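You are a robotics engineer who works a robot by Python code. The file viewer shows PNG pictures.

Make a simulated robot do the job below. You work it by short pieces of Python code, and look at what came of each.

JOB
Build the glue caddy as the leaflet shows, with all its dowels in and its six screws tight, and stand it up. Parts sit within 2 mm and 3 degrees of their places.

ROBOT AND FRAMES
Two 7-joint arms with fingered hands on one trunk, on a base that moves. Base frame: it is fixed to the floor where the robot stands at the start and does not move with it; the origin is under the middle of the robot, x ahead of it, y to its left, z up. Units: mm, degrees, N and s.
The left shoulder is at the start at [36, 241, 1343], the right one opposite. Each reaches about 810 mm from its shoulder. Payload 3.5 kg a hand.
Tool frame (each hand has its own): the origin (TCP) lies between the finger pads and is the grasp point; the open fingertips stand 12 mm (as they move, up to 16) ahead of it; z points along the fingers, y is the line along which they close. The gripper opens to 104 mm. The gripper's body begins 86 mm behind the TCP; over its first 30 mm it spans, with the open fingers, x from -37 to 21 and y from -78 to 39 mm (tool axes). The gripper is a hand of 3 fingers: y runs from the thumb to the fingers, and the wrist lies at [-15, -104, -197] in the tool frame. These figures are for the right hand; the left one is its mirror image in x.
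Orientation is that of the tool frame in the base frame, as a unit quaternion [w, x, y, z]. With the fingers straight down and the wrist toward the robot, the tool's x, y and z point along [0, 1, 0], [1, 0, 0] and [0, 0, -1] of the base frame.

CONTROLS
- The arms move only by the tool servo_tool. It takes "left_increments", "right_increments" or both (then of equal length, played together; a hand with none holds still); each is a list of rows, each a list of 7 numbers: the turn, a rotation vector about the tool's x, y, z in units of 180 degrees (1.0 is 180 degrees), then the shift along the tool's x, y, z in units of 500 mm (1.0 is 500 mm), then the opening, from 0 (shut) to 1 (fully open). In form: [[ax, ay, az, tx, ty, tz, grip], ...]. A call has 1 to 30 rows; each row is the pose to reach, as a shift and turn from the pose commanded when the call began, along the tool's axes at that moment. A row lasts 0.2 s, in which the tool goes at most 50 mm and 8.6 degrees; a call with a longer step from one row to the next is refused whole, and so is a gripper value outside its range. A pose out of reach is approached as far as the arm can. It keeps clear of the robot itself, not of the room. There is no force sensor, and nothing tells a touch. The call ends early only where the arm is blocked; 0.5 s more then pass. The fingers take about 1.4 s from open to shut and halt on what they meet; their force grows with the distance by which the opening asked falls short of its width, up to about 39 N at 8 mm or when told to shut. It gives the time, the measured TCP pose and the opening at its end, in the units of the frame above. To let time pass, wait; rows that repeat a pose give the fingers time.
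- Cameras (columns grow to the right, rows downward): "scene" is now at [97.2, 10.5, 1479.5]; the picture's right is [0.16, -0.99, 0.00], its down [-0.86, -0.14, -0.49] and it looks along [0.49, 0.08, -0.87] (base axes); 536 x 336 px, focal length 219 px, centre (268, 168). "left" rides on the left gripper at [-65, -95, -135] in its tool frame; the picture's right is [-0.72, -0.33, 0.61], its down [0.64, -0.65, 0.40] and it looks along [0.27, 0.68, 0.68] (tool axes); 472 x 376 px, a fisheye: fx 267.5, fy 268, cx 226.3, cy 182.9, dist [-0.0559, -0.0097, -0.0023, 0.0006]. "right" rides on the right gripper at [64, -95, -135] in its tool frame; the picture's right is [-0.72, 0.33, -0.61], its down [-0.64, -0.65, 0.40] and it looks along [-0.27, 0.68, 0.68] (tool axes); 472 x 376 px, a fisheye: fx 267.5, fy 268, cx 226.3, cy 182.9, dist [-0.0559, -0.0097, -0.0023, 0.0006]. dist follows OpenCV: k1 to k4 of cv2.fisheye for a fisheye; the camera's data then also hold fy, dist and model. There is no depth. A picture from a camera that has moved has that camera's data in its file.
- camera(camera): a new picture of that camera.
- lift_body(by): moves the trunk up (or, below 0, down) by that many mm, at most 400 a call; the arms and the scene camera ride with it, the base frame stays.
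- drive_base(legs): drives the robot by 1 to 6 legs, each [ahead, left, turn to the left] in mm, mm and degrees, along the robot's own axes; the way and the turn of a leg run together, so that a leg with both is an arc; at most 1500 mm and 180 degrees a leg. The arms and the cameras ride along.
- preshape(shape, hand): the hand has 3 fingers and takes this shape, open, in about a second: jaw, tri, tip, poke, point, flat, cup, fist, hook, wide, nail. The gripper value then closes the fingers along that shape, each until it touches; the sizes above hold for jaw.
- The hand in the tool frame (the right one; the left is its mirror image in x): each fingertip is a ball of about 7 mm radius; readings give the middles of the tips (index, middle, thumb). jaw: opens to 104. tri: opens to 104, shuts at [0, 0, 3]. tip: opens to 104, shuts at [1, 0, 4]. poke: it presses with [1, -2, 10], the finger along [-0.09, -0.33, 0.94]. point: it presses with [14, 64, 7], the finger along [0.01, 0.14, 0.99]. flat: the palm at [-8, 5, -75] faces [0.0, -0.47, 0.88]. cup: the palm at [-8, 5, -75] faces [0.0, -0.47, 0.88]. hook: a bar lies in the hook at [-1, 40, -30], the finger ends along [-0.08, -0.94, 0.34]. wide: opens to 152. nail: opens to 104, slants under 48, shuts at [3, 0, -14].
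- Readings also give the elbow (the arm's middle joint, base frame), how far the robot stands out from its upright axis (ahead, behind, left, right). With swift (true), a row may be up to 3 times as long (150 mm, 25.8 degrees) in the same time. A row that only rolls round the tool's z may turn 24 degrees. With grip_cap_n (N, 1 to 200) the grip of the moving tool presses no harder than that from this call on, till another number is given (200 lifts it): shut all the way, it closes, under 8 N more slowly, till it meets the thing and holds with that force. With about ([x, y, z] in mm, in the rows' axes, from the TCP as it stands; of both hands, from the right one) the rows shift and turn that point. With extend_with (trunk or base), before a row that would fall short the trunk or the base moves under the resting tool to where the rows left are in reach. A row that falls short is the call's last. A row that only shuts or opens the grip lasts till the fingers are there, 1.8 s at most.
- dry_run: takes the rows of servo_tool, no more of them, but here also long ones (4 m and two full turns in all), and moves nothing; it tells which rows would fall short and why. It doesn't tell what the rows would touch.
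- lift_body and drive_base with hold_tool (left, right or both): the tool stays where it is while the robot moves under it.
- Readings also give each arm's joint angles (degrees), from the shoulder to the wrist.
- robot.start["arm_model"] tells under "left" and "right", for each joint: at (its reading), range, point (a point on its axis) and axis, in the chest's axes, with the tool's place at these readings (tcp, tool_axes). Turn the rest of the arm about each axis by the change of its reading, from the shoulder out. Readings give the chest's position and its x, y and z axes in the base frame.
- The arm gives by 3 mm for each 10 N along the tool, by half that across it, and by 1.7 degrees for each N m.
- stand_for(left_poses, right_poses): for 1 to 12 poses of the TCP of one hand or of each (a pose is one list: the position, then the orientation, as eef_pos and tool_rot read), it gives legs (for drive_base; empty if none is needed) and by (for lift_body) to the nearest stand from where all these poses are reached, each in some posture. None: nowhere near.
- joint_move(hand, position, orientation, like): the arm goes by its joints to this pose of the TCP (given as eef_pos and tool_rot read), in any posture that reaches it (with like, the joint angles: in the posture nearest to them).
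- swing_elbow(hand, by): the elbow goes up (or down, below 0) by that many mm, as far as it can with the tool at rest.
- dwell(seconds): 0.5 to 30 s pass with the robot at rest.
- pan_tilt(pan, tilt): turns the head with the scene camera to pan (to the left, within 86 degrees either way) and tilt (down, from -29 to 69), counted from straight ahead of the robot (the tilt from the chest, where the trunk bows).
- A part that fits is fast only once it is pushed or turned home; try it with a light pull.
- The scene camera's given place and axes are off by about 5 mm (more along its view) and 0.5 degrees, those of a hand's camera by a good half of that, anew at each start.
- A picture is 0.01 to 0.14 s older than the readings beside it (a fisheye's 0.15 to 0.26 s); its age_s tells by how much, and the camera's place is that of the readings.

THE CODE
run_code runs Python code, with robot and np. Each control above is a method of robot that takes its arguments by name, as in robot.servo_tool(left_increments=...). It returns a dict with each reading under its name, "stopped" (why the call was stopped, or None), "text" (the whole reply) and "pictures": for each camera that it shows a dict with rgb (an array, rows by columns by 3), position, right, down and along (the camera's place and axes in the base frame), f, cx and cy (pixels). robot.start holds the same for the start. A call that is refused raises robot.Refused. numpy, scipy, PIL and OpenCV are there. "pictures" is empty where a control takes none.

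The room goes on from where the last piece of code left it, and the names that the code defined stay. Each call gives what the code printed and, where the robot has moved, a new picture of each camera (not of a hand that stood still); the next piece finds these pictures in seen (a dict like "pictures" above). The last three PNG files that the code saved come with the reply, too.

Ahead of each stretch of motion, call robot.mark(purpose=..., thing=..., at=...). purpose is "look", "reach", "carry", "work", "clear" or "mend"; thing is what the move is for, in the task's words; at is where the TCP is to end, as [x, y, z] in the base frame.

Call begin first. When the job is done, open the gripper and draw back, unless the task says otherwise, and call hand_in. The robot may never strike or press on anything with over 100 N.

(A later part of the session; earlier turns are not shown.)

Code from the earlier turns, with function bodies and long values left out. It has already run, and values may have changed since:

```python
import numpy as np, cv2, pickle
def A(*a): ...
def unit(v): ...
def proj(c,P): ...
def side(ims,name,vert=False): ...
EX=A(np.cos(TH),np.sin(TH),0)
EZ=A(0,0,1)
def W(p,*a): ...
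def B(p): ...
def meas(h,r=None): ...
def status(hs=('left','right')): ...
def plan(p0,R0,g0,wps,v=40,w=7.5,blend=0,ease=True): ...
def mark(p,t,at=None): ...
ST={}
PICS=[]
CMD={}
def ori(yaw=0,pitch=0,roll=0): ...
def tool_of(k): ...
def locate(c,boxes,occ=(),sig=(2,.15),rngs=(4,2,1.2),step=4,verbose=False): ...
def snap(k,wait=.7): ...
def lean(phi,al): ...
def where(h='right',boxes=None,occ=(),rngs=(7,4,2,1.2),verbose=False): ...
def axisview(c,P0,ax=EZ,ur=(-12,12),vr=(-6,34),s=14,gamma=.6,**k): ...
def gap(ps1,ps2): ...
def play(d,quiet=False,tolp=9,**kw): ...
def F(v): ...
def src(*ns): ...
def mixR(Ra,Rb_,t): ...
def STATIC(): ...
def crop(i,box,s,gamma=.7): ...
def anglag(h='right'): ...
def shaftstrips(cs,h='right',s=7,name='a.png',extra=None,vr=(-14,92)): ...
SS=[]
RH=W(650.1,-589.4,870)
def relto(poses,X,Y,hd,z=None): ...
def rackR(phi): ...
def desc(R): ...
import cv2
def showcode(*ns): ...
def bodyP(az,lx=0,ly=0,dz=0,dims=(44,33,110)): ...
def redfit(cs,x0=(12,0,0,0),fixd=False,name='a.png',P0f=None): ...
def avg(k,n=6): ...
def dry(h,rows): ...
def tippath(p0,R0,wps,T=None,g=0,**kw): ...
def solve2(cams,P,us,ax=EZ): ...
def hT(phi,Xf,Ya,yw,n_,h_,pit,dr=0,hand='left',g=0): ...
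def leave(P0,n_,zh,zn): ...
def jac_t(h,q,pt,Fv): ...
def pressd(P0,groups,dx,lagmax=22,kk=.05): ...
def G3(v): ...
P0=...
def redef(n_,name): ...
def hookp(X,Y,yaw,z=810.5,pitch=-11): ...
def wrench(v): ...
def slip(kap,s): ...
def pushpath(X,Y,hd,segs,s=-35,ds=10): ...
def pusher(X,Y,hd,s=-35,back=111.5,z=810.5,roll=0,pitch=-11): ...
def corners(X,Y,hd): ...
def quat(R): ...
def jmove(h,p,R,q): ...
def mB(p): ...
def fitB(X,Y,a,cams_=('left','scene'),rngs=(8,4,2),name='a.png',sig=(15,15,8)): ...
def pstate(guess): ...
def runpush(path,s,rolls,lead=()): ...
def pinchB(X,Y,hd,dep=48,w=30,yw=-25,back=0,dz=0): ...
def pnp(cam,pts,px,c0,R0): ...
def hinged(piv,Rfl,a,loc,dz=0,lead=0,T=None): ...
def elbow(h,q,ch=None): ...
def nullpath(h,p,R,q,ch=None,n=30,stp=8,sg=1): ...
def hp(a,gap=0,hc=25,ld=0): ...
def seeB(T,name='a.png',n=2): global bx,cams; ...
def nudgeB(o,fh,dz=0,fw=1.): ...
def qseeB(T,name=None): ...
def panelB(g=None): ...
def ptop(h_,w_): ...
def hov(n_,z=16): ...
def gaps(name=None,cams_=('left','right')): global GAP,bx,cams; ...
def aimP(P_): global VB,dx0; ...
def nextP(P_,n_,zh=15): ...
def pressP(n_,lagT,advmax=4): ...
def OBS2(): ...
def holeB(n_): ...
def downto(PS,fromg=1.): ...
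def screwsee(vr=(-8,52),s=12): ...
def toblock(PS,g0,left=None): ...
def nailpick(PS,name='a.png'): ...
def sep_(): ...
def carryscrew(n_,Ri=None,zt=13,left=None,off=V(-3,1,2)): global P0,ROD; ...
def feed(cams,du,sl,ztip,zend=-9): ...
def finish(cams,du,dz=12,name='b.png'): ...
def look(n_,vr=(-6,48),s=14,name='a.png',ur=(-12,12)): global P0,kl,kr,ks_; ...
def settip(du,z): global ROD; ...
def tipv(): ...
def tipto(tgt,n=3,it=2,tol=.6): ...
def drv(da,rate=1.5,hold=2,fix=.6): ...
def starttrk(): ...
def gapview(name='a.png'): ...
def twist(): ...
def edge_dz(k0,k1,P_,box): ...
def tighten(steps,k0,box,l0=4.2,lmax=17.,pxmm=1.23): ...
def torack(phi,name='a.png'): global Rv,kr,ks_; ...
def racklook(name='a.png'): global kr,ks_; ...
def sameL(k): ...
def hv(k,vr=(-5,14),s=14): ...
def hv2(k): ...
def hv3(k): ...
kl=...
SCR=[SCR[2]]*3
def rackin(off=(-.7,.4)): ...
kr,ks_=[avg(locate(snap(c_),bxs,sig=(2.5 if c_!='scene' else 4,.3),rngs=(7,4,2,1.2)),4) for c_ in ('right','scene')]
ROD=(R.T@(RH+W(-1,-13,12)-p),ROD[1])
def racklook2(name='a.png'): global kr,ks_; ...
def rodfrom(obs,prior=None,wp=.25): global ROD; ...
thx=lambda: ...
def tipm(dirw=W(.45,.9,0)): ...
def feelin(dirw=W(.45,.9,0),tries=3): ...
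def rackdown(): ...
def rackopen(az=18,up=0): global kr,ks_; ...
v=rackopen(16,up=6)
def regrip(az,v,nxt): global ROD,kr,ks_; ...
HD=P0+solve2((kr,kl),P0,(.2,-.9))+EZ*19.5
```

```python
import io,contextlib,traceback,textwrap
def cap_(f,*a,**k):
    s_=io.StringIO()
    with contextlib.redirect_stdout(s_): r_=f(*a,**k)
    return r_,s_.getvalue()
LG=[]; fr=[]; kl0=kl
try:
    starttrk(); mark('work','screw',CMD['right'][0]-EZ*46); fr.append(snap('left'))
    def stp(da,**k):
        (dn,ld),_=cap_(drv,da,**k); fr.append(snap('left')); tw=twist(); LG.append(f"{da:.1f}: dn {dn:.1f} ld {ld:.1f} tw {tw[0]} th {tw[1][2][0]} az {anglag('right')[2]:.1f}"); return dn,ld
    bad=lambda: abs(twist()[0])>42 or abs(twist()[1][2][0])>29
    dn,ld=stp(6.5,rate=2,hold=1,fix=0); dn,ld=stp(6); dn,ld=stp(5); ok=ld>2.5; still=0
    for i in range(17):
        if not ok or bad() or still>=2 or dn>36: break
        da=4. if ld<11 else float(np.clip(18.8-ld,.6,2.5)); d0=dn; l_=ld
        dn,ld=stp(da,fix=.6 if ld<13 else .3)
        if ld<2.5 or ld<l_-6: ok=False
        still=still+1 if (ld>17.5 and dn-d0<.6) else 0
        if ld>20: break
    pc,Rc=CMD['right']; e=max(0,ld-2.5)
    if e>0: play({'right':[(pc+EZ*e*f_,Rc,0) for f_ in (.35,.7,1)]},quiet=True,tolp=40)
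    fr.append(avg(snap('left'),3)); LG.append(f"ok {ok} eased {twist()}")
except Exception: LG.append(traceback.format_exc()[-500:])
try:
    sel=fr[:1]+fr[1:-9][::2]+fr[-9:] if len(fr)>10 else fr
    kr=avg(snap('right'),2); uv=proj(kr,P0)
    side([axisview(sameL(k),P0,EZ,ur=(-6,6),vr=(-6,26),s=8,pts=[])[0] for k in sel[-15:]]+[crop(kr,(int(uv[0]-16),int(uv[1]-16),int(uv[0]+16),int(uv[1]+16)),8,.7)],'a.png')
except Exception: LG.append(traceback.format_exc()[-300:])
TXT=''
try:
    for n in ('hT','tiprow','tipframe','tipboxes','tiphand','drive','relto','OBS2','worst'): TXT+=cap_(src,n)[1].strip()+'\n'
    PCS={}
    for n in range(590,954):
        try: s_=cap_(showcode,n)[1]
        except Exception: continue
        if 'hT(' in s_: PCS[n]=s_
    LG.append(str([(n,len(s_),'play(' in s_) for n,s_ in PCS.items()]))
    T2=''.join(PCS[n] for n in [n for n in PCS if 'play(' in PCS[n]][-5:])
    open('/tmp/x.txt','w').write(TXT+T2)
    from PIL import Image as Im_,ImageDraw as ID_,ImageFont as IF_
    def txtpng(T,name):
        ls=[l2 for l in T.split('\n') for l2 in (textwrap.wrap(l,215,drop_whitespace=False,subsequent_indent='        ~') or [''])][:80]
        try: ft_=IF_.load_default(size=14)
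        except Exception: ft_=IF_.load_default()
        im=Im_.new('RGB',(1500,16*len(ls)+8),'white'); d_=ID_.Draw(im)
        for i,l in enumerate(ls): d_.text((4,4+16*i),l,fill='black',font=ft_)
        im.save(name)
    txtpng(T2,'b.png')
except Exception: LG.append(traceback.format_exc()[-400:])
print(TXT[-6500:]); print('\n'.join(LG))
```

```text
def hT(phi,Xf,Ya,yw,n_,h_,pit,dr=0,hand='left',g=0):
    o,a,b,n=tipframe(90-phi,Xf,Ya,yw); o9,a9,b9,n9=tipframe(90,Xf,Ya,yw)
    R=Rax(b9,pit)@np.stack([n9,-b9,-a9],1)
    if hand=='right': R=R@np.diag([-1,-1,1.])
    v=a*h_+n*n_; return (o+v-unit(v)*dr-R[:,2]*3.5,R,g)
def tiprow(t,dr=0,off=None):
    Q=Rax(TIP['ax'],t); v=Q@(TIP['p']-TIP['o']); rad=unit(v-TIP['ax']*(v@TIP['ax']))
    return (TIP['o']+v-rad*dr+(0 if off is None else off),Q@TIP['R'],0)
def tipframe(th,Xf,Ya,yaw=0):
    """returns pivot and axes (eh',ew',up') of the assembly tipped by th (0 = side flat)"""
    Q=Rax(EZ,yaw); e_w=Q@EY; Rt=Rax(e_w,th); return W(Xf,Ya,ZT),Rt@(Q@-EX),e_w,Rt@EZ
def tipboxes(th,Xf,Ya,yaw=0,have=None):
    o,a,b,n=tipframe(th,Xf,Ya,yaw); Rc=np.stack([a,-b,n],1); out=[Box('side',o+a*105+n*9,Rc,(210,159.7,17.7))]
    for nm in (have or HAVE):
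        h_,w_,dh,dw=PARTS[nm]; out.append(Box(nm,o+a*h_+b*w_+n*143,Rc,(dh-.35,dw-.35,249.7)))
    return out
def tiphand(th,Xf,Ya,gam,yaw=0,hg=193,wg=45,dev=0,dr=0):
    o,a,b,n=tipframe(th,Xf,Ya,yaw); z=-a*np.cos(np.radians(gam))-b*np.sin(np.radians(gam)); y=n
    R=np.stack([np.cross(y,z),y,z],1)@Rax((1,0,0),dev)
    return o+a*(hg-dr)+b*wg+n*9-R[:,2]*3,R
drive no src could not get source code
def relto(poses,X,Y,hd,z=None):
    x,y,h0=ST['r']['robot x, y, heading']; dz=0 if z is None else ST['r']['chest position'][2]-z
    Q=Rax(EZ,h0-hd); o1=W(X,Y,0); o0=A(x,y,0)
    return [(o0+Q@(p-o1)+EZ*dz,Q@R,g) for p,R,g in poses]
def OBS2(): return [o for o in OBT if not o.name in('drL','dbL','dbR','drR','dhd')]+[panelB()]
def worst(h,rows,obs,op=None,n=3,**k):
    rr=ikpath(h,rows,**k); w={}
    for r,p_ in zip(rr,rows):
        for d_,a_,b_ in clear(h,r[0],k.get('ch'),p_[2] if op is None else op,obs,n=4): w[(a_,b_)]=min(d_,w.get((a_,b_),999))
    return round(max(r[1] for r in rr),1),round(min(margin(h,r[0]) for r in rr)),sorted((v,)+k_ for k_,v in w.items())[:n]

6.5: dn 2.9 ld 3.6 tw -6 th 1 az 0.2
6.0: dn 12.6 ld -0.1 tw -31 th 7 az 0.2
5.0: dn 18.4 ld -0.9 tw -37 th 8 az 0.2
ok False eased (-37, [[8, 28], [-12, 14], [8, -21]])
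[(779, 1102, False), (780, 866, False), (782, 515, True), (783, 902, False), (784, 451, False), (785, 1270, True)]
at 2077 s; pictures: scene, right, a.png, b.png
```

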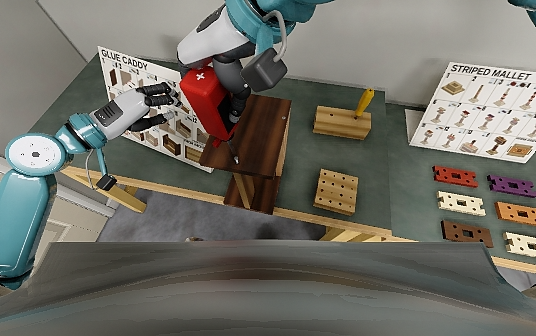

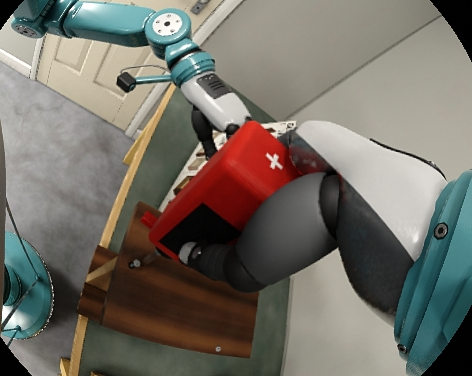

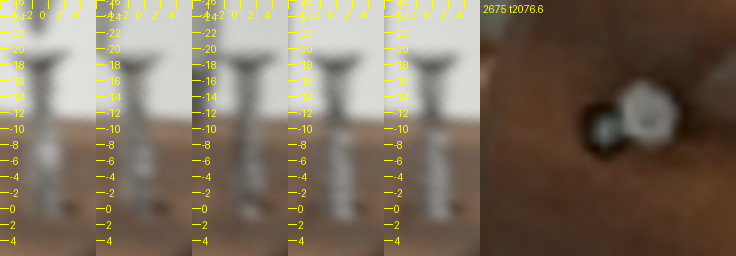

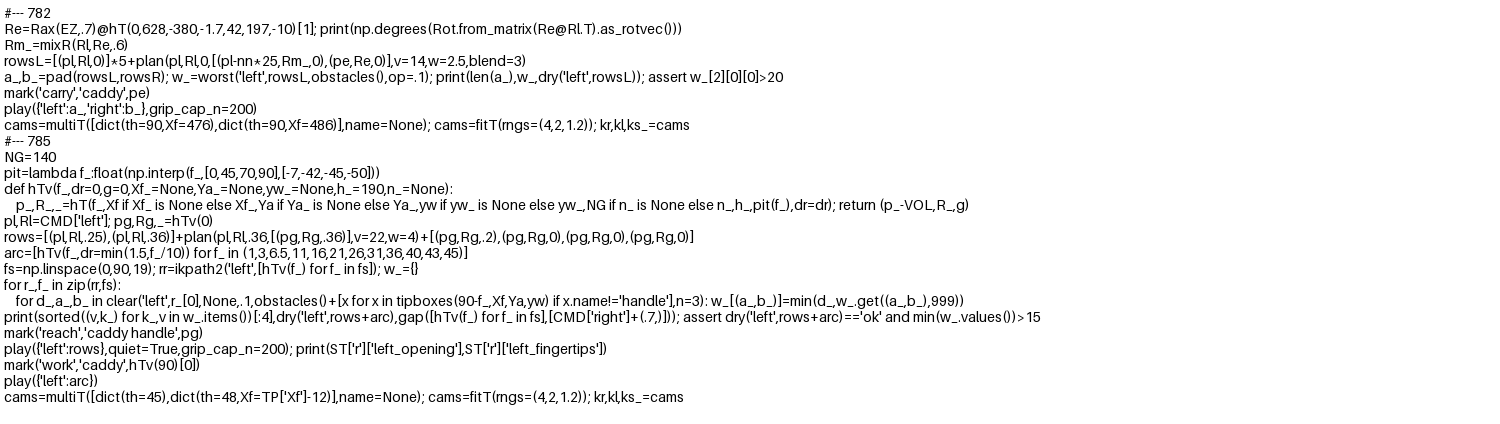

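View /tmp/x.txt

```text
     1	def hT(phi,Xf,Ya,yw,n_,h_,pit,dr=0,hand='left',g=0):
     2	    o,a,b,n=tipframe(90-phi,Xf,Ya,yw); o9,a9,b9,n9=tipframe(90,Xf,Ya,yw)
     3	    R=Rax(b9,pit)@np.stack([n9,-b9,-a9],1)
     4	    if hand=='right': R=R@np.diag([-1,-1,1.])
     5	    v=a*h_+n*n_; return (o+v-unit(v)*dr-R[:,2]*3.5,R,g)
     6	def tiprow(t,dr=0,off=None):
     7	    Q=Rax(TIP['ax'],t); v=Q@(TIP['p']-TIP['o']); rad=unit(v-TIP['ax']*(v@TIP['ax']))
     8	    return (TIP['o']+v-rad*dr+(0 if off is None else off),Q@TIP['R'],0)
     9	def tipframe(th,Xf,Ya,yaw=0):
    10	    """returns pivot and axes (eh',ew',up') of the assembly tipped by th (0 = side flat)"""
    11	    Q=Rax(EZ,yaw); e_w=Q@EY; Rt=Rax(e_w,th); return W(Xf,Ya,ZT),Rt@(Q@-EX),e_w,Rt@EZ
    12	def tipboxes(th,Xf,Ya,yaw=0,have=None):
    13	    o,a,b,n=tipframe(th,Xf,Ya,yaw); Rc=np.stack([a,-b,n],1); out=[Box('side',o+a*105+n*9,Rc,(210,159.7,17.7))]
    14	    for nm in (have or HAVE):
    15	        h_,w_,dh,dw=PARTS[nm]; out.append(Box(nm,o+a*h_+b*w_+n*143,Rc,(dh-.35,dw-.35,249.7)))
    16	    return out
    17	def tiphand(th,Xf,Ya,gam,yaw=0,hg=193,wg=45,dev=0,dr=0):
    18	    o,a,b,n=tipframe(th,Xf,Ya,yaw); z=-a*np.cos(np.radians(gam))-b*np.sin(np.radians(gam)); y=n
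    19	    R=np.stack([np.cross(y,z),y,z],1)@Rax((1,0,0),dev)
    20	    return o+a*(hg-dr)+b*wg+n*9-R[:,2]*3,R
    21	drive no src could not get source code
    22	def relto(poses,X,Y,hd,z=None):
    23	    x,y,h0=ST['r']['robot x, y, heading']; dz=0 if z is None else ST['r']['chest position'][2]-z
    24	    Q=Rax(EZ,h0-hd); o1=W(X,Y,0); o0=A(x,y,0)
    25	    return [(o0+Q@(p-o1)+EZ*dz,Q@R,g) for p,R,g in poses]
    26	def OBS2(): return [o for o in OBT if not o.name in('drL','dbL','dbR','drR','dhd')]+[panelB()]
    27	def worst(h,rows,obs,op=None,n=3,**k):
    28	    rr=ikpath(h,rows,**k); w={}
    29	    for r,p_ in zip(rr,rows):
    30	        for d_,a_,b_ in clear(h,r[0],k.get('ch'),p_[2] if op is None else op,obs,n=4): w[(a_,b_)]=min(d_,w.get((a_,b_),999))
    31	    return round(max(r[1] for r in rr),1),round(min(margin(h,r[0]) for r in rr)),sorted((v,)+k_ for k_,v in w.items())[:n]
    32	#--- 782
    33	Re=Rax(EZ,.7)@hT(0,628,-380,-1.7,42,197,-10)[1]; print(np.degrees(Rot.from_matrix(Re@Rl.T).as_rotvec()))
    34	Rm_=mixR(Rl,Re,.6)
    35	rowsL=[(pl,Rl,0)]*5+plan(pl,Rl,0,[(pl-nn*25,Rm_,0),(pe,Re,0)],v=14,w=2.5,blend=3)
    36	a_,b_=pad(rowsL,rowsR); w_=worst('left',rowsL,obstacles(),op=.1); print(len(a_),w_,dry('left',rowsL)); assert w_[2][0][0]>20
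    37	mark('carry','caddy',pe)
    38	play({'left':a_,'right':b_},grip_cap_n=200)
    39	cams=multiT([dict(th=90,Xf=476),dict(th=90,Xf=486)],name=None); cams=fitT(rngs=(4,2,1.2)); kr,kl,ks_=cams
    40	#--- 785
    41	NG=140
    42	pit=lambda f_:float(np.interp(f_,[0,45,70,90],[-7,-42,-45,-50]))
    43	def hTv(f_,dr=0,g=0,Xf_=None,Ya_=None,yw_=None,h_=190,n_=None):
    44	    p_,R_,_=hT(f_,Xf if Xf_ is None else Xf_,Ya if Ya_ is None else Ya_,yw if yw_ is None else yw_,NG if n_ is None else n_,h_,pit(f_),dr=dr); return (p_-VOL,R_,g)
    45	pl,Rl=CMD['left']; pg,Rg,_=hTv(0)
    46	rows=[(pl,Rl,.25),(pl,Rl,.36)]+plan(pl,Rl,.36,[(pg,Rg,.36)],v=22,w=4)+[(pg,Rg,.2),(pg,Rg,0),(pg,Rg,0),(pg,Rg,0)]
    47	arc=[hTv(f_,dr=min(1.5,f_/10)) for f_ in (1,3,6.5,11,16,21,26,31,36,40,43,45)]
    48	fs=np.linspace(0,90,19); rr=ikpath2('left',[hTv(f_) for f_ in fs]); w_={}
    49	for r_,f_ in zip(rr,fs):
    50	    for d_,a_,b_ in clear('left',r_[0],None,.1,obstacles()+[x for x in tipboxes(90-f_,Xf,Ya,yw) if x.name!='handle'],n=3): w_[(a_,b_)]=min(d_,w_.get((a_,b_),999))
    51	print(sorted((v,k_) for k_,v in w_.items())[:4],dry('left',rows+arc),gap([hTv(f_) for f_ in fs],[CMD['right']+(.7,)])); assert dry('left',rows+arc)=='ok' and min(w_.values())>15
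    52	mark('reach','caddy handle',pg)
    53	play({'left':rows},quiet=True,grip_cap_n=200); print(ST['r']['left_opening'],ST['r']['left_fingertips'])
    54	mark('work','caddy',hTv(90)[0])
    55	play({'left':arc})
    56	cams=multiT([dict(th=45),dict(th=48,Xf=TP['Xf']-12)],name=None); cams=fitT(rngs=(4,2,1.2)); kr,kl,ks_=cams
    57	
```

```python
import inspect,time,re
def tb_(): print(traceback.format_exc()[-600:])
KF_=np.array([[267.5,0,226.3],[0,268,182.9],[0,0,1]]); DF_=np.array([-0.0559,-0.0097,-0.0023,0.0006]); CAX_=np.array([[-.72,.33,-.61],[-.64,-.65,.40],[-.27,.68,.68]])
def edgex(k,zr=(-40,30)):
    x0,y0,x1,y1=120,110,340,320; s=3
    im=cv2.resize(np.asarray(k['rgb'])[y0:y1,x0:x1].astype(np.float32),None,fx=s,fy=s,interpolation=cv2.INTER_LINEAR)
    m=((im[...,0]>2.3*im[...,1]+8)&(im[...,0]>45)).astype(np.uint8); m=cv2.morphologyEx(m,cv2.MORPH_OPEN,np.ones((5,5),np.uint8))
    n,lb,st,_=cv2.connectedComponentsWithStats(m); j=1+np.argmax(st[1:,4]); yy,xx=np.nonzero(lb==j)
    px=np.c_[(xx+.5)/s-.5+x0,(yy+.5)/s-.5+y0].astype(np.float64)
    un=cv2.fisheye.undistortPoints(np.ascontiguousarray(px[:,None,:]),KF_,DF_)[:,0]; d=np.c_[un,np.ones(len(un))]@CAX_
    t=113/d[:,1]; x=64+d[:,0]*t; z=-135+d[:,2]*t
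    zs=np.arange(zr[0],zr[1]+1,5.); xs=np.array([x[np.abs(z-z_)<1.5].max() if (np.abs(z-z_)<1.5).any() else np.nan for z_ in zs])
    ok=np.isfinite(xs); c=np.polyfit(zs[ok],xs[ok],1); res=np.abs(np.polyval(c,zs[ok])-xs[ok]).max()
    return np.array([c[1],c[0],res])
def shaftL(k,t,d,ur=28,vr=(-25,60)):
    u=unit(np.cross(unit(t-k['position']),d)); us=np.arange(-ur,ur+.01,.25); vs=np.arange(vr[0],vr[1]+.01,.5)
    P=t+us[None,:,None]*u+vs[:,None,None]*d; px=np.asarray(proj(k,P.reshape(-1,3))).reshape(len(vs),len(us),2).astype(np.float32)
    g=cv2.remap(np.asarray(k['rgb']).astype(np.float32).mean(2),np.ascontiguousarray(px[...,0]),np.ascontiguousarray(px[...,1]),cv2.INTER_LINEAR)
    bg=np.median(g,1); dk=(bg[:,None]-g).astype(np.float32); cf=cv2.GaussianBlur(cv2.blur(dk,(23,3)),(0,0),3); j=cf.argmax(1); mx=cf.max(1); ok=(bg>130)&(mx>7)&(vs>=15)
    for it_ in range(6):
        c=np.polyfit(vs[ok],us[j][ok],1); r_=np.abs(np.polyval(c,vs)-us[j]); ok=ok&(r_<max(.7,2*np.median(r_[ok])))
    jj=np.clip(((np.polyval(c,vs)+ur)/.25).round().astype(int),0,len(us)-1); al=cv2.blur(dk,(7,1))[np.arange(len(vs)),jj]; ty=np.median(mx[ok]); i=int(np.nonzero(ok)[0][0])
    while i>1 and (al[i-1]>.4*ty or al[i-2]>.4*ty) and bg[i-1]>130: i-=1
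    return u,c,vs[i],int(ok.sum())
def autorod(kr,kl,guess):
    p,R=tool_of(kr); t=p+R@guess[0]; d=R@guess[1]; u,(c1,c0),vt,nok=shaftL(kl,t,d)
    o=np.asarray(kl['position']); Pa=t+u*(c0+c1*vt)+d*vt; Pb=t+u*(c0+c1*60)+d*60; nL=unit(np.cross(Pa-o,Pb-o)); n_=R.T@nL; b_=nL@(o-p); e=edgex(kr); pts=[]
    for z in (0.,150.): pts.append(np.r_[np.linalg.solve([[n_[0],n_[1]],[1,.35]],[b_-n_[2]*z,e[0]+e[1]*z-(EREF[0]+EREF[1]*z)]),z])
    dd=unit(pts[0]-pts[1]); ro=R.T@(o-p); rd=R.T@unit(Pa-o); s=np.linalg.lstsq(np.stack([dd,-rd],1),ro-pts[1],rcond=None)[0]; tip=pts[1]+dd*s[0]
    print('autorod',tip.round(1),dd.round(3),'edge',e.round(3),'rows',nok,'vt',vt); return tip,dd,nok,e
def pic_at(t_,nm='right'): return min([c for c in PICS if c.get('name')==nm and 'rgb' in c],key=lambda c:abs(c['t']-t_))
try:
    for t_ in (1914,1982.3,1989,1993.6,1996,1997.2,2059.5,2068.9,2071.8,2076.6): c=pic_at(t_); print(round(c['t'],1),edgex(c).round(3))
    e=edgex(pic_at(2071.8)); EREF=(e[0]-7.1,e[1])
except Exception: tb_()
def locs(*cs,n=3): return [avg(locate(snap(c_),STATIC()+[panelB()],sig=(2.5 if c_!='scene' else 4,.3),rngs=(7,4,2,1.2)),n) for c_ in cs]
try: side([crop(snap('left'),(0,0,472,376),2,.8),crop(snap('right'),(100,100,340,320),4,.7)],'/tmp/p0.png')
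except Exception: tb_()
try:
    pc,Rc=CMD['right']; mark('mend','driver',RH+EZ*165); play({'right':[(pc+EZ*z_,Rc,0) for z_ in (3,9,18,30,41,48)]},quiet=True); print(twist())
    ROD=(A([7.,3,151]),A([0,0,-1.])); hz=28; kr,kl,ks_=locs('right','left','scene')
    try:
        tip,dd,nok,EA=autorod(kr,kl,ROD)
        if nok>25 and np.linalg.norm(tip-ROD[0])<40 and dd[2]<-.95 and 130<tip[2]<165 and EA[2]<1.5: ROD=(tip,dd); hz=14
    except Exception: tb_()
    try: shaftstrips([kr,kl,ks_],vr=(-16,90),s=7,name='/tmp/p1.png'); SS_A=list(SS); side([crop(kl,(0,0,472,376),2,.8),crop(kr,(100,100,340,320),4,.7)],'/tmp/p2.png')
    except Exception: tb_()
    Rv=rackR(28); p0,R0=CMD['right']; VOx=W(2.3,1.5,3.5); tz=max(1130,(p0+R0@ROD[0])[2])
    rows=tippath(p0,R0,[(W(490,-510,tz),mixR(R0,Rv,.4),0),(W(600,-568,1005),mixR(R0,Rv,.85),0),(RH-VOx+EZ*(hz+32),Rv,0),(RH-VOx+EZ*hz,Rv,0)],v=30,w=6,blend=25)
    d1=dry('right',rows+[(rows[-1][0]-EZ*(hz+64),Rv,0)]); tc=min(min(o.dist(A([r_[0]+r_[1]@ROD[0]]))[0] for o in OBS2()+SCR if o.name not in('red','rack')) for r_ in rows); print(len(rows),d1,round(tc),desc(Rv))
    assert d1=='ok' and tc>15
    play({'right':rows+rows[-1:]},quiet=True); t=racklook2('/tmp/p3.png'); print('edge',edgex(kr).round(3))
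except Exception: tb_()
try:
    T1=''
    for n in 'play plan tippath go pad dry drytxt ikc ikpath ikpath2 ikall margin chest_at clear gap obstacles STATIC panelB simdrive lift mark keep jmove where resync lean ori mT multiT fitT seeasm overlay'.split():
        try: T1+=cap_(src,n)[1].strip()+'\n'
        except Exception: T1+=n+' ?\n'
    ALL={}
    for n in range(1,992):
        try: ALL[n]=cap_(showcode,n)[1]
        except Exception: pass
    T3=''.join(ALL.get(n,'') for n in range(783,790)); dl=[(n,l) for n in ALL for l in ALL[n].split('\n') if re.search(r'(?<![a-z_])drive\(',l)]
    T3+='\n'.join(f'{n}: {l[:400]}' for n,l in dl[-5:])+'\n'
    for n in ALL:
        i=ALL[n].find('def drive(')
        if i>=0: T3+=f'## {n}\n'+ALL[n][i:i+700]+'\n'
    for n in ('PARTS','HAVE','TP','MODE','VOL','H','CAMP','SHAPE','GR','drive'): T3+=f'{n} = {str(globals().get(n))[:700]}\n'
    T3+=str([(o.name,B(o.c).round().tolist()) for o in OBS2()])
    open('/tmp/h1.txt','w').write(T1); open('/tmp/h2.txt','w').write(T3); print(len(T1),len(T3))
except Exception: tb_()
try:
    t0_=time.time(); OUT=[]
    for h in ('left','right'):
        for st in (None,(-22.7,-405.6,3.8),(30,-470,17.4),(30,-330,29.1),(-9,-380,29.1)):
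            for p_a,p_b in ((-50,-12),(-50,-28),(-35,-25)):
                if time.time()-t0_>70: break
                arc=[hT(f_,477.5,-371.5,-.7,140,190,float(np.interp(f_,[0,50,90],[p_b,.3*p_b+.7*p_a,p_a])),hand=h) for f_ in (90,80,65,50,35,20,0)]
                pre=(arc[0][0]-arc[0][1][:,2]*60,arc[0][1],.4); ps=[pre]+arc+[(arc[-1][0]+EZ*70,arc[-1][1],.4)]
                r_,s_=cap_(dry,h,ps if st is None else relto(ps,*st)); OUT.append(f'{h} {st} {p_a} {p_b}: {str(r_)[:230]} {s_[:100]}')
    open('/tmp/plan.txt','w').write('\n'.join(OUT)); print('plan',len(OUT),round(time.time()-t0_))
except Exception: tb_()
status()
```

```text
1913.8 [19.29 -0.    0.42]
1982.5 [20.47 -0.02  0.24]
1989.2 [19.34 -0.03  0.41]
1993.6 [20.01 -0.04  0.66]
1996.0 [19.61 -0.03  0.79]
1997.2 [18.78 -0.04  0.83]
2059.3 [24.15  0.02  0.38]
2068.9 [24.79 -0.01  0.69]
2071.8 [24.58 -0.    1.12]
2076.6 [34.86 -0.1   0.97]
(-28, [[10, 28], [-12, 16], [-1, -21]])
autorod [ 25.3 -35.3 148.1] [-0.2   0.64 -0.74] edge [34.84 -0.03  0.83] rows 39 vt 2.0
21 ok 29 y az 28 el 0 | z az 0 tilt 0
model tip-hole [ 2.8 -0.6 25.7] (-32, [[8, 28], [-11, 16], [2, -22]]) 25.3
[array([-0.06, -1.  ,  0.  ]), array([-0.19, -0.98,  0.  ])] [array([ 0.33, -0.02, -0.94]), array([ 0.67, -0.13, -0.73])]
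edge [34.83 -0.02  0.13]
7328 7939
plan 30 26
left bench [ 363.  -208.7 1123.2] off [-1.55  1.64  1.  ] ang [ 0.   -0.06  0.12] open 20.3 q [-9.2, 36.1, 7.4, 125.8, 90.7, -38.8, -61.4] elbow [ -82.  -81. 1099.]
right bench [ 651.44 -597.13 1047.6 ] off [3.01 1.36 2.1 ] ang [-0.43  0.2   0.04] open 25.3 q [77.5, 37.3, -82.9, 70.2, 66.5, -49.3, 21.6] elbow [ 353. -831. 1280.]
t 2083.1 robot bench [  -9.05 -500.39] head 29.1 chest z 1344.0 stopped None
at 2083 s; pictures: scene, right, p1.png, p2.png, p3.png
```

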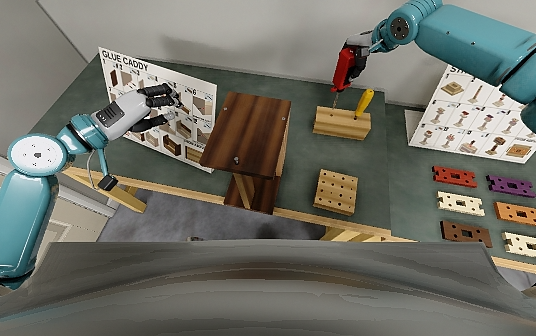

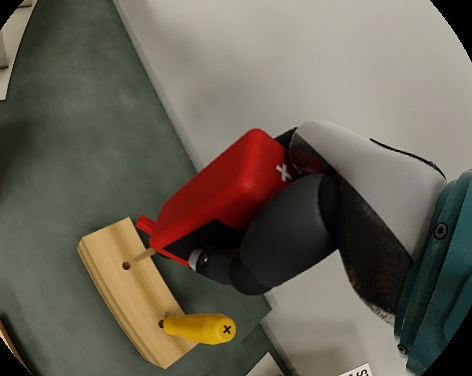

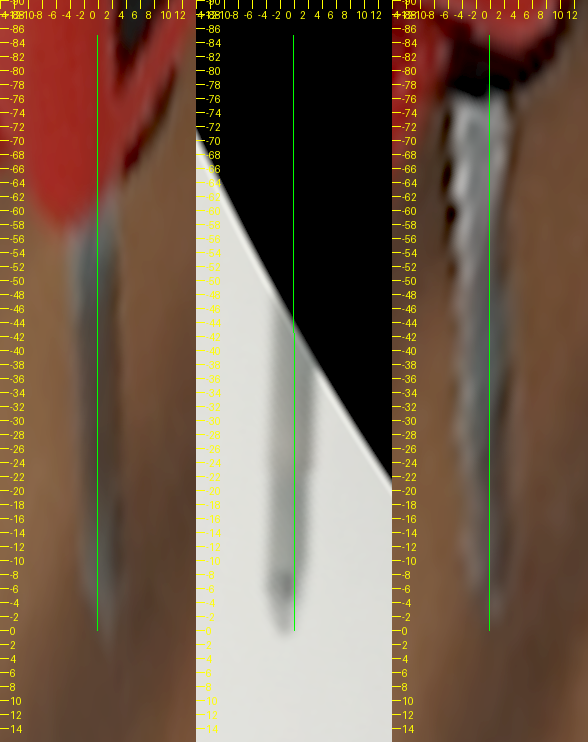

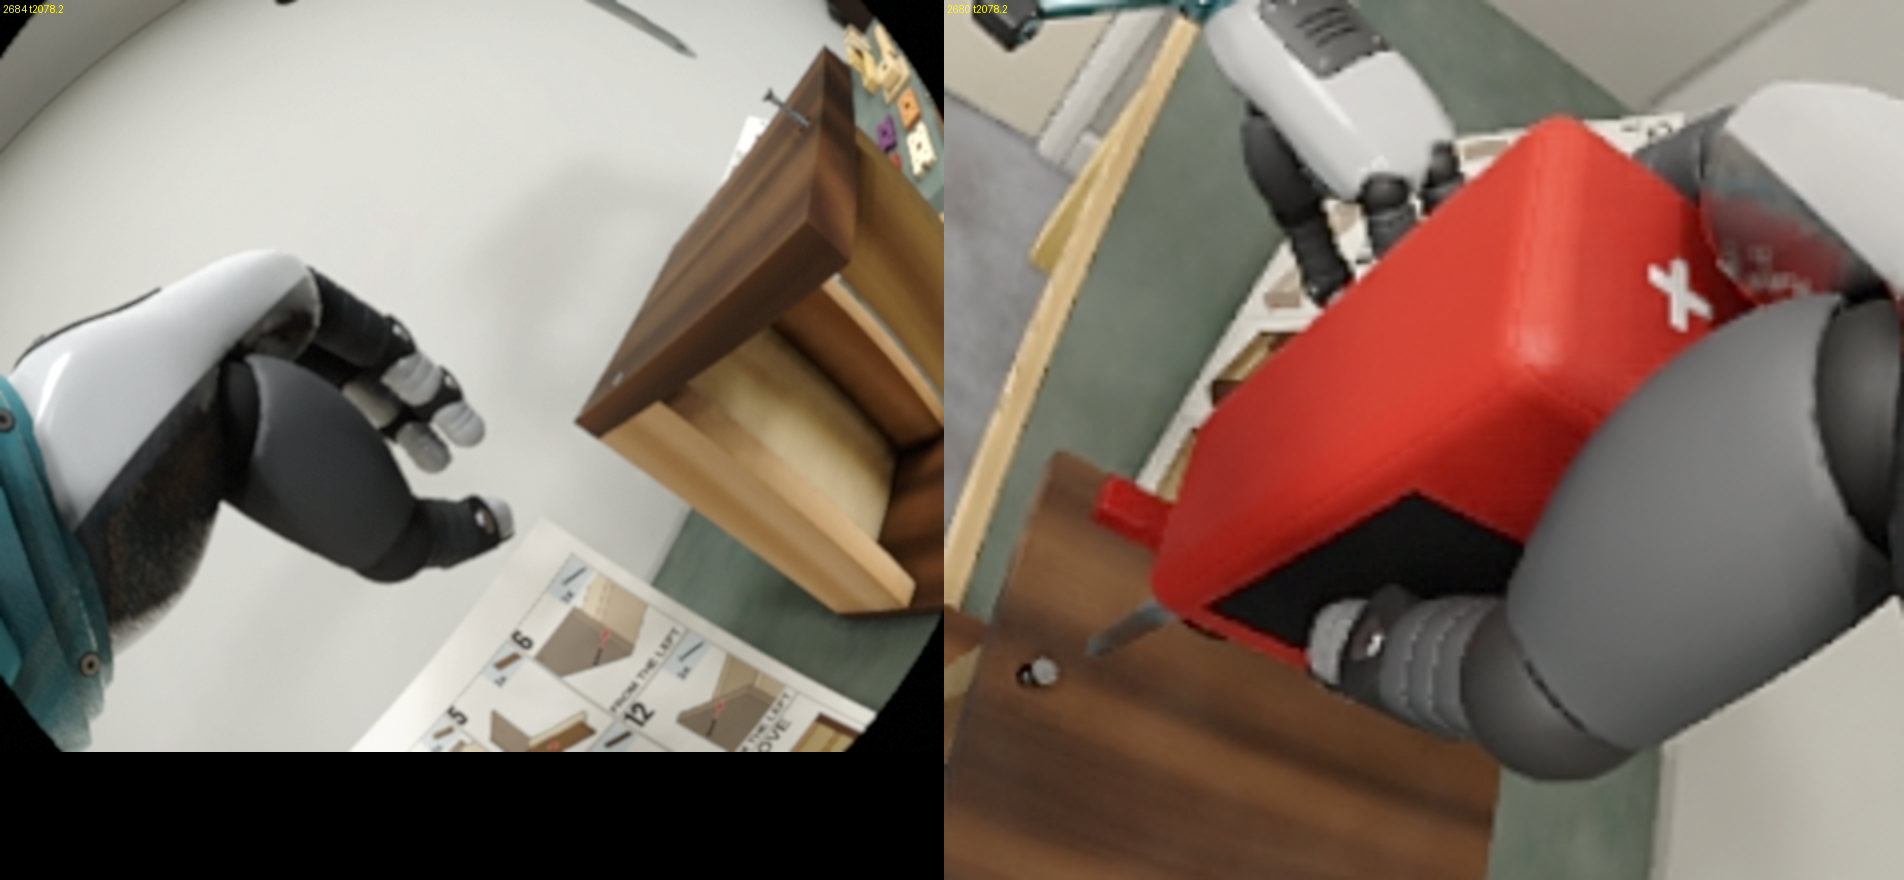

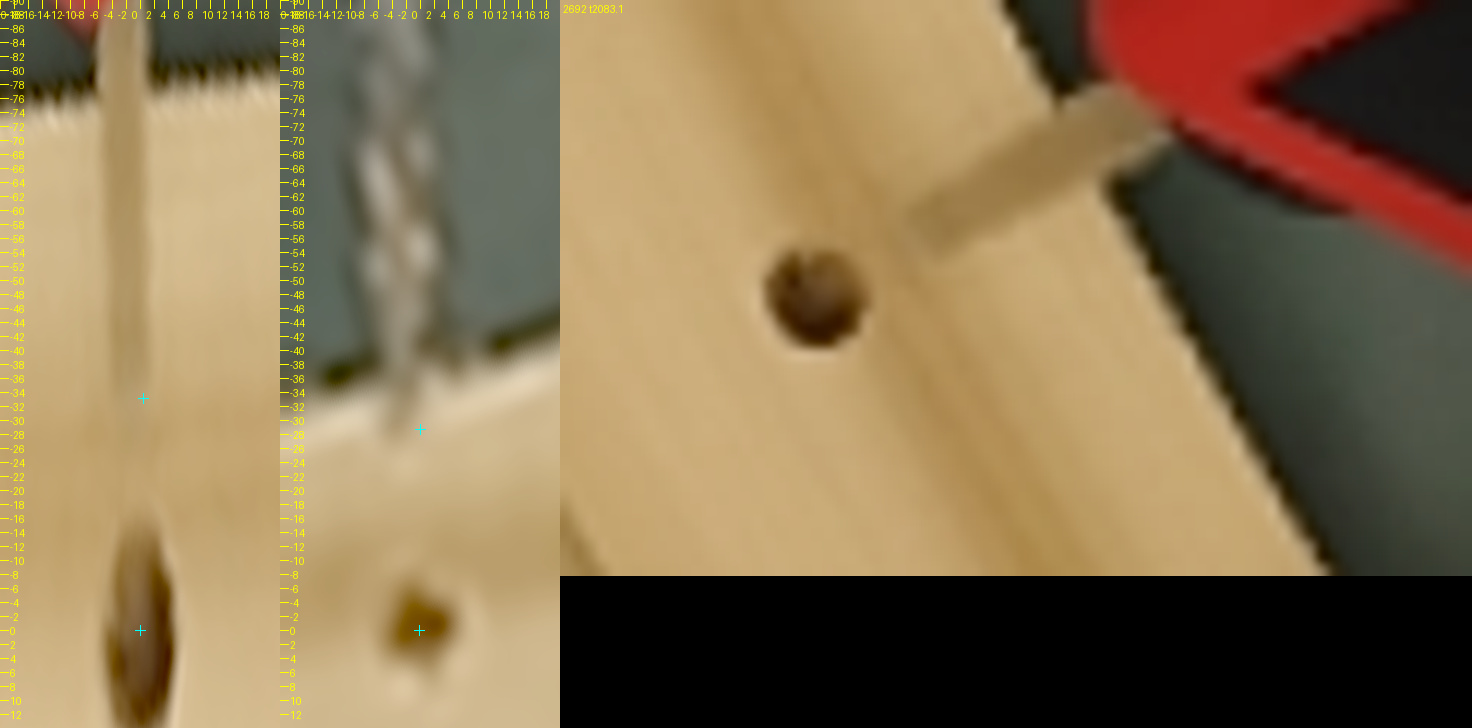

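View /tmp/h1.txt

```text
     1	def play(d,quiet=False,tolp=9,**kw):
     2	    r=_play0(d,quiet=quiet,**kw)
     3	    for h in d:
     4	        p,R=meas(h)
     5	        if np.linalg.norm(p-CMD[h][0])>tolp or np.degrees(Rot.from_matrix(R@CMD[h][1].T).magnitude())>4: print('LAG',h,B(p-CMD[h][0]),r['text'].split('\n')[0][:200])
     6	    return r
     7	plan no src could not get source code
     8	def tippath(p0,R0,wps,T=None,g=0,**kw):
     9	    T=ROD[0] if T is None else T
    10	    return [(p_-R_@T,R_,g_) for p_,R_,g_ in plan(p0+R0@T,R0,g,wps,**kw)]
    11	def go(h,wps,quiet=False,v=20,w=6,blend=10,**kw):
    12	    return play({h:plan(CMD[h][0],CMD[h][1],GR[h],wps,v=v,w=w,blend=blend)},quiet=quiet,**kw)
    13	def pad(a,b):
    14	    n_=max(len(a),len(b)); return a+[a[-1]]*(n_-len(a)),b+[b[-1]]*(n_-len(b))
    15	def dry(h,rows):
    16	    n_=len(rows); idx=sorted(set(np.linspace(0,n_-1,min(n_,30)).round().astype(int)))
    17	    return shortrows(drytxt(h,[rows[i] for i in idx]))
    18	def drytxt(h,poses):
    19	    t=robot.dry_run(**{h+'_increments':torows(h,poses)})['text'].split('\n')[0]; return t
    20	def ikc(h,p,R,q,ch=None,it=6,gain=.5):
    21	    # IK with a null-space pull toward mid-range
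    22	    rg=A(robot.start['arm_model'][h]['range']); mid=rg.mean(1); hw=(rg[:,1]-rg[:,0])/2
    23	    q,ep,ea=ik(h,p,R,q,ch)
    24	    for _ in range(it):
    25	        J=np.zeros((6,7)); p0,R0=fk(h,q,ch)[:2]
    26	        for i in range(7):
    27	            d=q.copy(); d[i]+=.1; p1,R1=fk(h,d,ch)[:2]; J[:3,i]=(p1-p0)/.1/5; J[3:,i]=np.degrees(Rot.from_matrix(R1@R0.T).as_rotvec())/.1
    28	        n=np.linalg.svd(J)[2][-1]; cost=lambda q:(((q-mid)/hw)**4).sum()
    29	        best=min([(cost(q+n*s),s) for s in (-3,-1,0,1,3)])[1]
    30	        if best==0: break
    31	        q,ep,ea=ik(h,p,R,q+n*best,ch)
    32	    return q,ep,ea
    33	ikpath no src could not get source code
    34	def ikpath2(h,ps,q0=None,ch=None):
    35	    q=A(ST['r'][h+'_joint angles']) if q0 is None else A(q0); out=[]
    36	    for p_ in ps:
    37	        q,ep,ea=ikc(h,p_[0],p_[1],q,ch); out.append((q,ep,ea))
    38	    return out
    39	ikall no src could not get source code
    40	def margin(h,q): rg=A(AM[h]['range']); return np.minimum(q-rg[:,0],rg[:,1]-q).min()
    41	def chest_at(X,Y,z,hd=17.4):
    42	    a=np.interp(z,[900,1175,1259,1308,1344,1450],[19,8.84,5.5,3.43,2.5,0]); dx=np.interp(z,[900,1175,1259,1308,1344,1450],[120,54.2,33,19.4,12,0])
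    43	    return W(X,Y,0)+Rax(EZ,hd)@A(dx,0,z),Rax(EZ,hd)@Rax((0,1,0),a)
    44	clear no src could not get source code
    45	def gap(ps1,ps2):
    46	    n=max(len(ps1),len(ps2)); r1=ikpath('left',ps1); r2=ikpath('right',ps2); w=(999,)
    47	    for i in range(n):
    48	        i1,i2=min(i,len(ps1)-1),min(i,len(ps2)-1)
    49	        for n1,a1,b1,ra in capsules('left',r1[i1][0],None,min(.4,ps1[i1][2])):
    50	            for n2,a2,b2,rb in capsules('right',r2[i2][0],None,min(.4,ps2[i2][2])):
    51	                t=np.linspace(0,1,8)[:,None]; d=np.linalg.norm((a1+t*(b1-a1))[:,None]-(a2+t*(b2-a2))[None],axis=2).min()-ra-rb
    52	                w=min(w,(round(d),i,n1,n2))
    53	    return w
    54	def obstacles():
    55	    lf=leafbox(G)
    56	    return [lf,Box('leafback',W(560,-40,900),Rax(EZ,G['lyaw'])@RB,(30,330,190)),Box('table',W(590,-135,787),RB,(596,1352,26)),Box('wallB',W(1010,0,1000),RB,(200,4000,2400)),Box('wallL',W(0,770,1000),RB,(3000,200,2400)),
    57	            Box('doorhandle',W(170,650,1030),RB,(170,90,160)),flat('block',G['kX'],G['kY'],800,0,(121,121,52)),flat('rack',G['cX'],G['cY'],800,0,(72,190,70)),
    58	            flat('red',650,-588,870,0,(44,44,190)),flat('yellow',650,-676,870,0,(28,28,135)),Box('leaf2',W(740,-1080,930),RB,(190,430,260))]
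    59	def STATIC(): return mT(TP) if MODE['m']=='tip' else m6(H)
    60	def panelB(g=None):
    61	    g=GAP if g is None else g; a=(g[2]-(g[0]+g[1])/2)/145; b=(g[0]-g[1])/142
    62	    R=Rt@Rax((0,1,0),-np.degrees(a))@Rax((1,0,0),np.degrees(b)); return Box('side2',org+V(105,0,259+(g[0]+g[1])/2+a*85),R,BD)
    63	def simdrive(X,Y,hd,hold=(),n=12,z=None,T=None,dims=None,skip=('table',),q0=None,poses=None,start=None,extra=()):
    64	    x,y,h0=start or ST['r']['robot x, y, heading']; z=z or ST['r']['chest position'][2]; ob=[o for o in obstacles() if o.name not in skip]+list(extra)
    65	    d=arcleg(Rax(EZ,-h0)@(W(X,Y,0)-A(x,y,0)),hd-h0); leg=[d[0],d[1],hd-h0]; out=999
    66	    for h in ('left','right'):
    67	        q=A((q0 or {}).get(h,ST['r'][h+'_joint angles'])); w=(999,); em=0; mg=999; pc=(999,)
    68	        for t in np.linspace(0,1,n+1):
    69	            xx,yy,hh=legpath(x,y,h0,leg,t); b=B([xx,yy,0]); ch=chest_at(b[0],b[1],z,hh); 
    70	            if t==0: ch0=ch; chm=chest() if start is None else ch
    71	            Q=ch[1]@ch0[1].T; ch=(ch[0]+Q@(chm[0]-ch0[0]),Q@chm[1])
    72	            if h in hold:
    73	                ps=(poses or {}).get(h,CMD[h]); q,ep,ea=ik(h,ps[0],ps[1],q,ch); em=max(em,ep); mg=min(mg,margin(h,q))
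    74	            w=min(w,clear(h,q,ch,1,ob,n=1)[0]+(round(float(t),2),))
    75	            if T and h in T: pc=min(pc,partclear(T[h],[fk(h,q,ch)[:2]],dims,ob)[0]+(round(float(t),2),))
    76	        print(h,w,'part',pc,'ik',round(em,1),'margin',round(mg),'end',B(fk(h,q,ch)[0]).round()); out=min(out,w[0],pc[0])
    77	    return out
    78	lift no src could not get source code
    79	mark no src could not get source code
    80	keep no src could not get source code
    81	def jmove(h,p,R,q):
    82	    keep(robot.joint_move(hand=h,position=[float(v) for v in p],orientation=[float(v) for v in quat(R)],like=[float(v) for v in q])); CMD[h]=(A(p),R); print(h,'off',(meas(h)[0]-p).round(1),ST['r'][h+'_joint angles'],ST['r']['stopped'])
    83	def where(h='right',boxes=None,occ=(),rngs=(7,4,2,1.2),verbose=False):
    84	    c=snap(h); k=locate(c,boxes or STATIC(),occ=occ,sig=(2.5,.3),rngs=rngs,verbose=verbose); p,R=tool_of(k); return k,p,R
    85	resync no src could not get source code
    86	def lean(phi,al): return ori(phi)@Rax((0,1,0),-al)
    87	ori no src could not get source code
    88	def mT(p): return tipboxes(p['th'],p['Xf'],p['Ya'],p['yw'])+m4(p)[1:]
    89	def multiT(inits,name='a.png'):
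    90	    global TP
    91	    pics=[snap(k_) for k_ in ('right','left','scene')]; best=None
    92	    for d_ in inits:
    93	        T0=dict(TP); T0.update(d_)
    94	        T1,_,cams=efit(pics,mT,T0,dict(th=6,Xf=12,Ya=8,yw=5),rngs=(10,6,4,2,1.2),picsig=(1.5,.2),step=4,verbose=False); s_=score(cams,mT(T1))[0]
    95	        print(round(s_,2),{k_:round(float(T1[k_]),1) for k_ in ['th','Xf','Ya','yw']})
    96	        if best is None or s_>best[0]: best=(s_,T1,cams)
    97	    TP=best[1]
    98	    if name: side([overlay(c_,mT(TP),None,s=1.6,gamma=.7) for c_ in best[2][1:]],name)
    99	    return best[2]
   100	def fitT(name='a.png',rngs=(10,6,4,2,1.2)):
   101	    global TP
   102	    pics=[snap(k_) for k_ in ('right','left','scene')]
   103	    TP,_,cams=efit(pics,mT,TP,dict(th=6,Xf=12,Ya=8,yw=5),rngs=rngs,picsig=(1.5,.2),step=4,verbose=False)
   104	    print(round(score(cams,mT(TP))[0],2),{k:round(float(TP[k]),1) for k in ['th','Xf','Ya','yw']})
   105	    if name: side([overlay(c_,mT(TP),None,s=1.6,gamma=.7) for c_ in cams[:2]],name)
   106	    o,a,b,n=tipframe(TP['th'],TP['Xf'],TP['Ya'],TP['yw']); pv,Rv_=tool_of(cams[1]); Rc_=np.stack([a,b,n],1)
   107	    print('TCP h,w,n',Rc_.T@(pv-o),'tips',(Rc_.T@((pv+A(ST['r']['left_fingertips'])@Rv_.T)-o).T).T.round(1).tolist(), 'y axis',Rc_.T@Rv_[:,1]); return cams
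   108	def seeasm(cams_=('right','left','scene'),rngs=(5,3,2,1.2),name='a.png',free=None,occ=(),upd=True,s=2):
   109	    global H,psi,cb
   110	    pics=[snap(k_) for k_ in cams_]
   111	    pp,_,cams=efit(pics,m6,H,free or dict(AX=3,AY=3,Aa=2,gap=4),rngs=rngs,picsig=(1.2,.15),occ=occ,step=4)
   112	    if upd: H=pp; setframe(H); psi=H['Aa']; cb=(hole('bR')+hole('bL'))/2
   113	    if name: side([overlay(c_,m6(pp),None,s=s,gamma=.7) for c_ in cams if c_['name']!='scene'],name)
   114	    return cams
   115	overlay no src could not get source code
   116	
```

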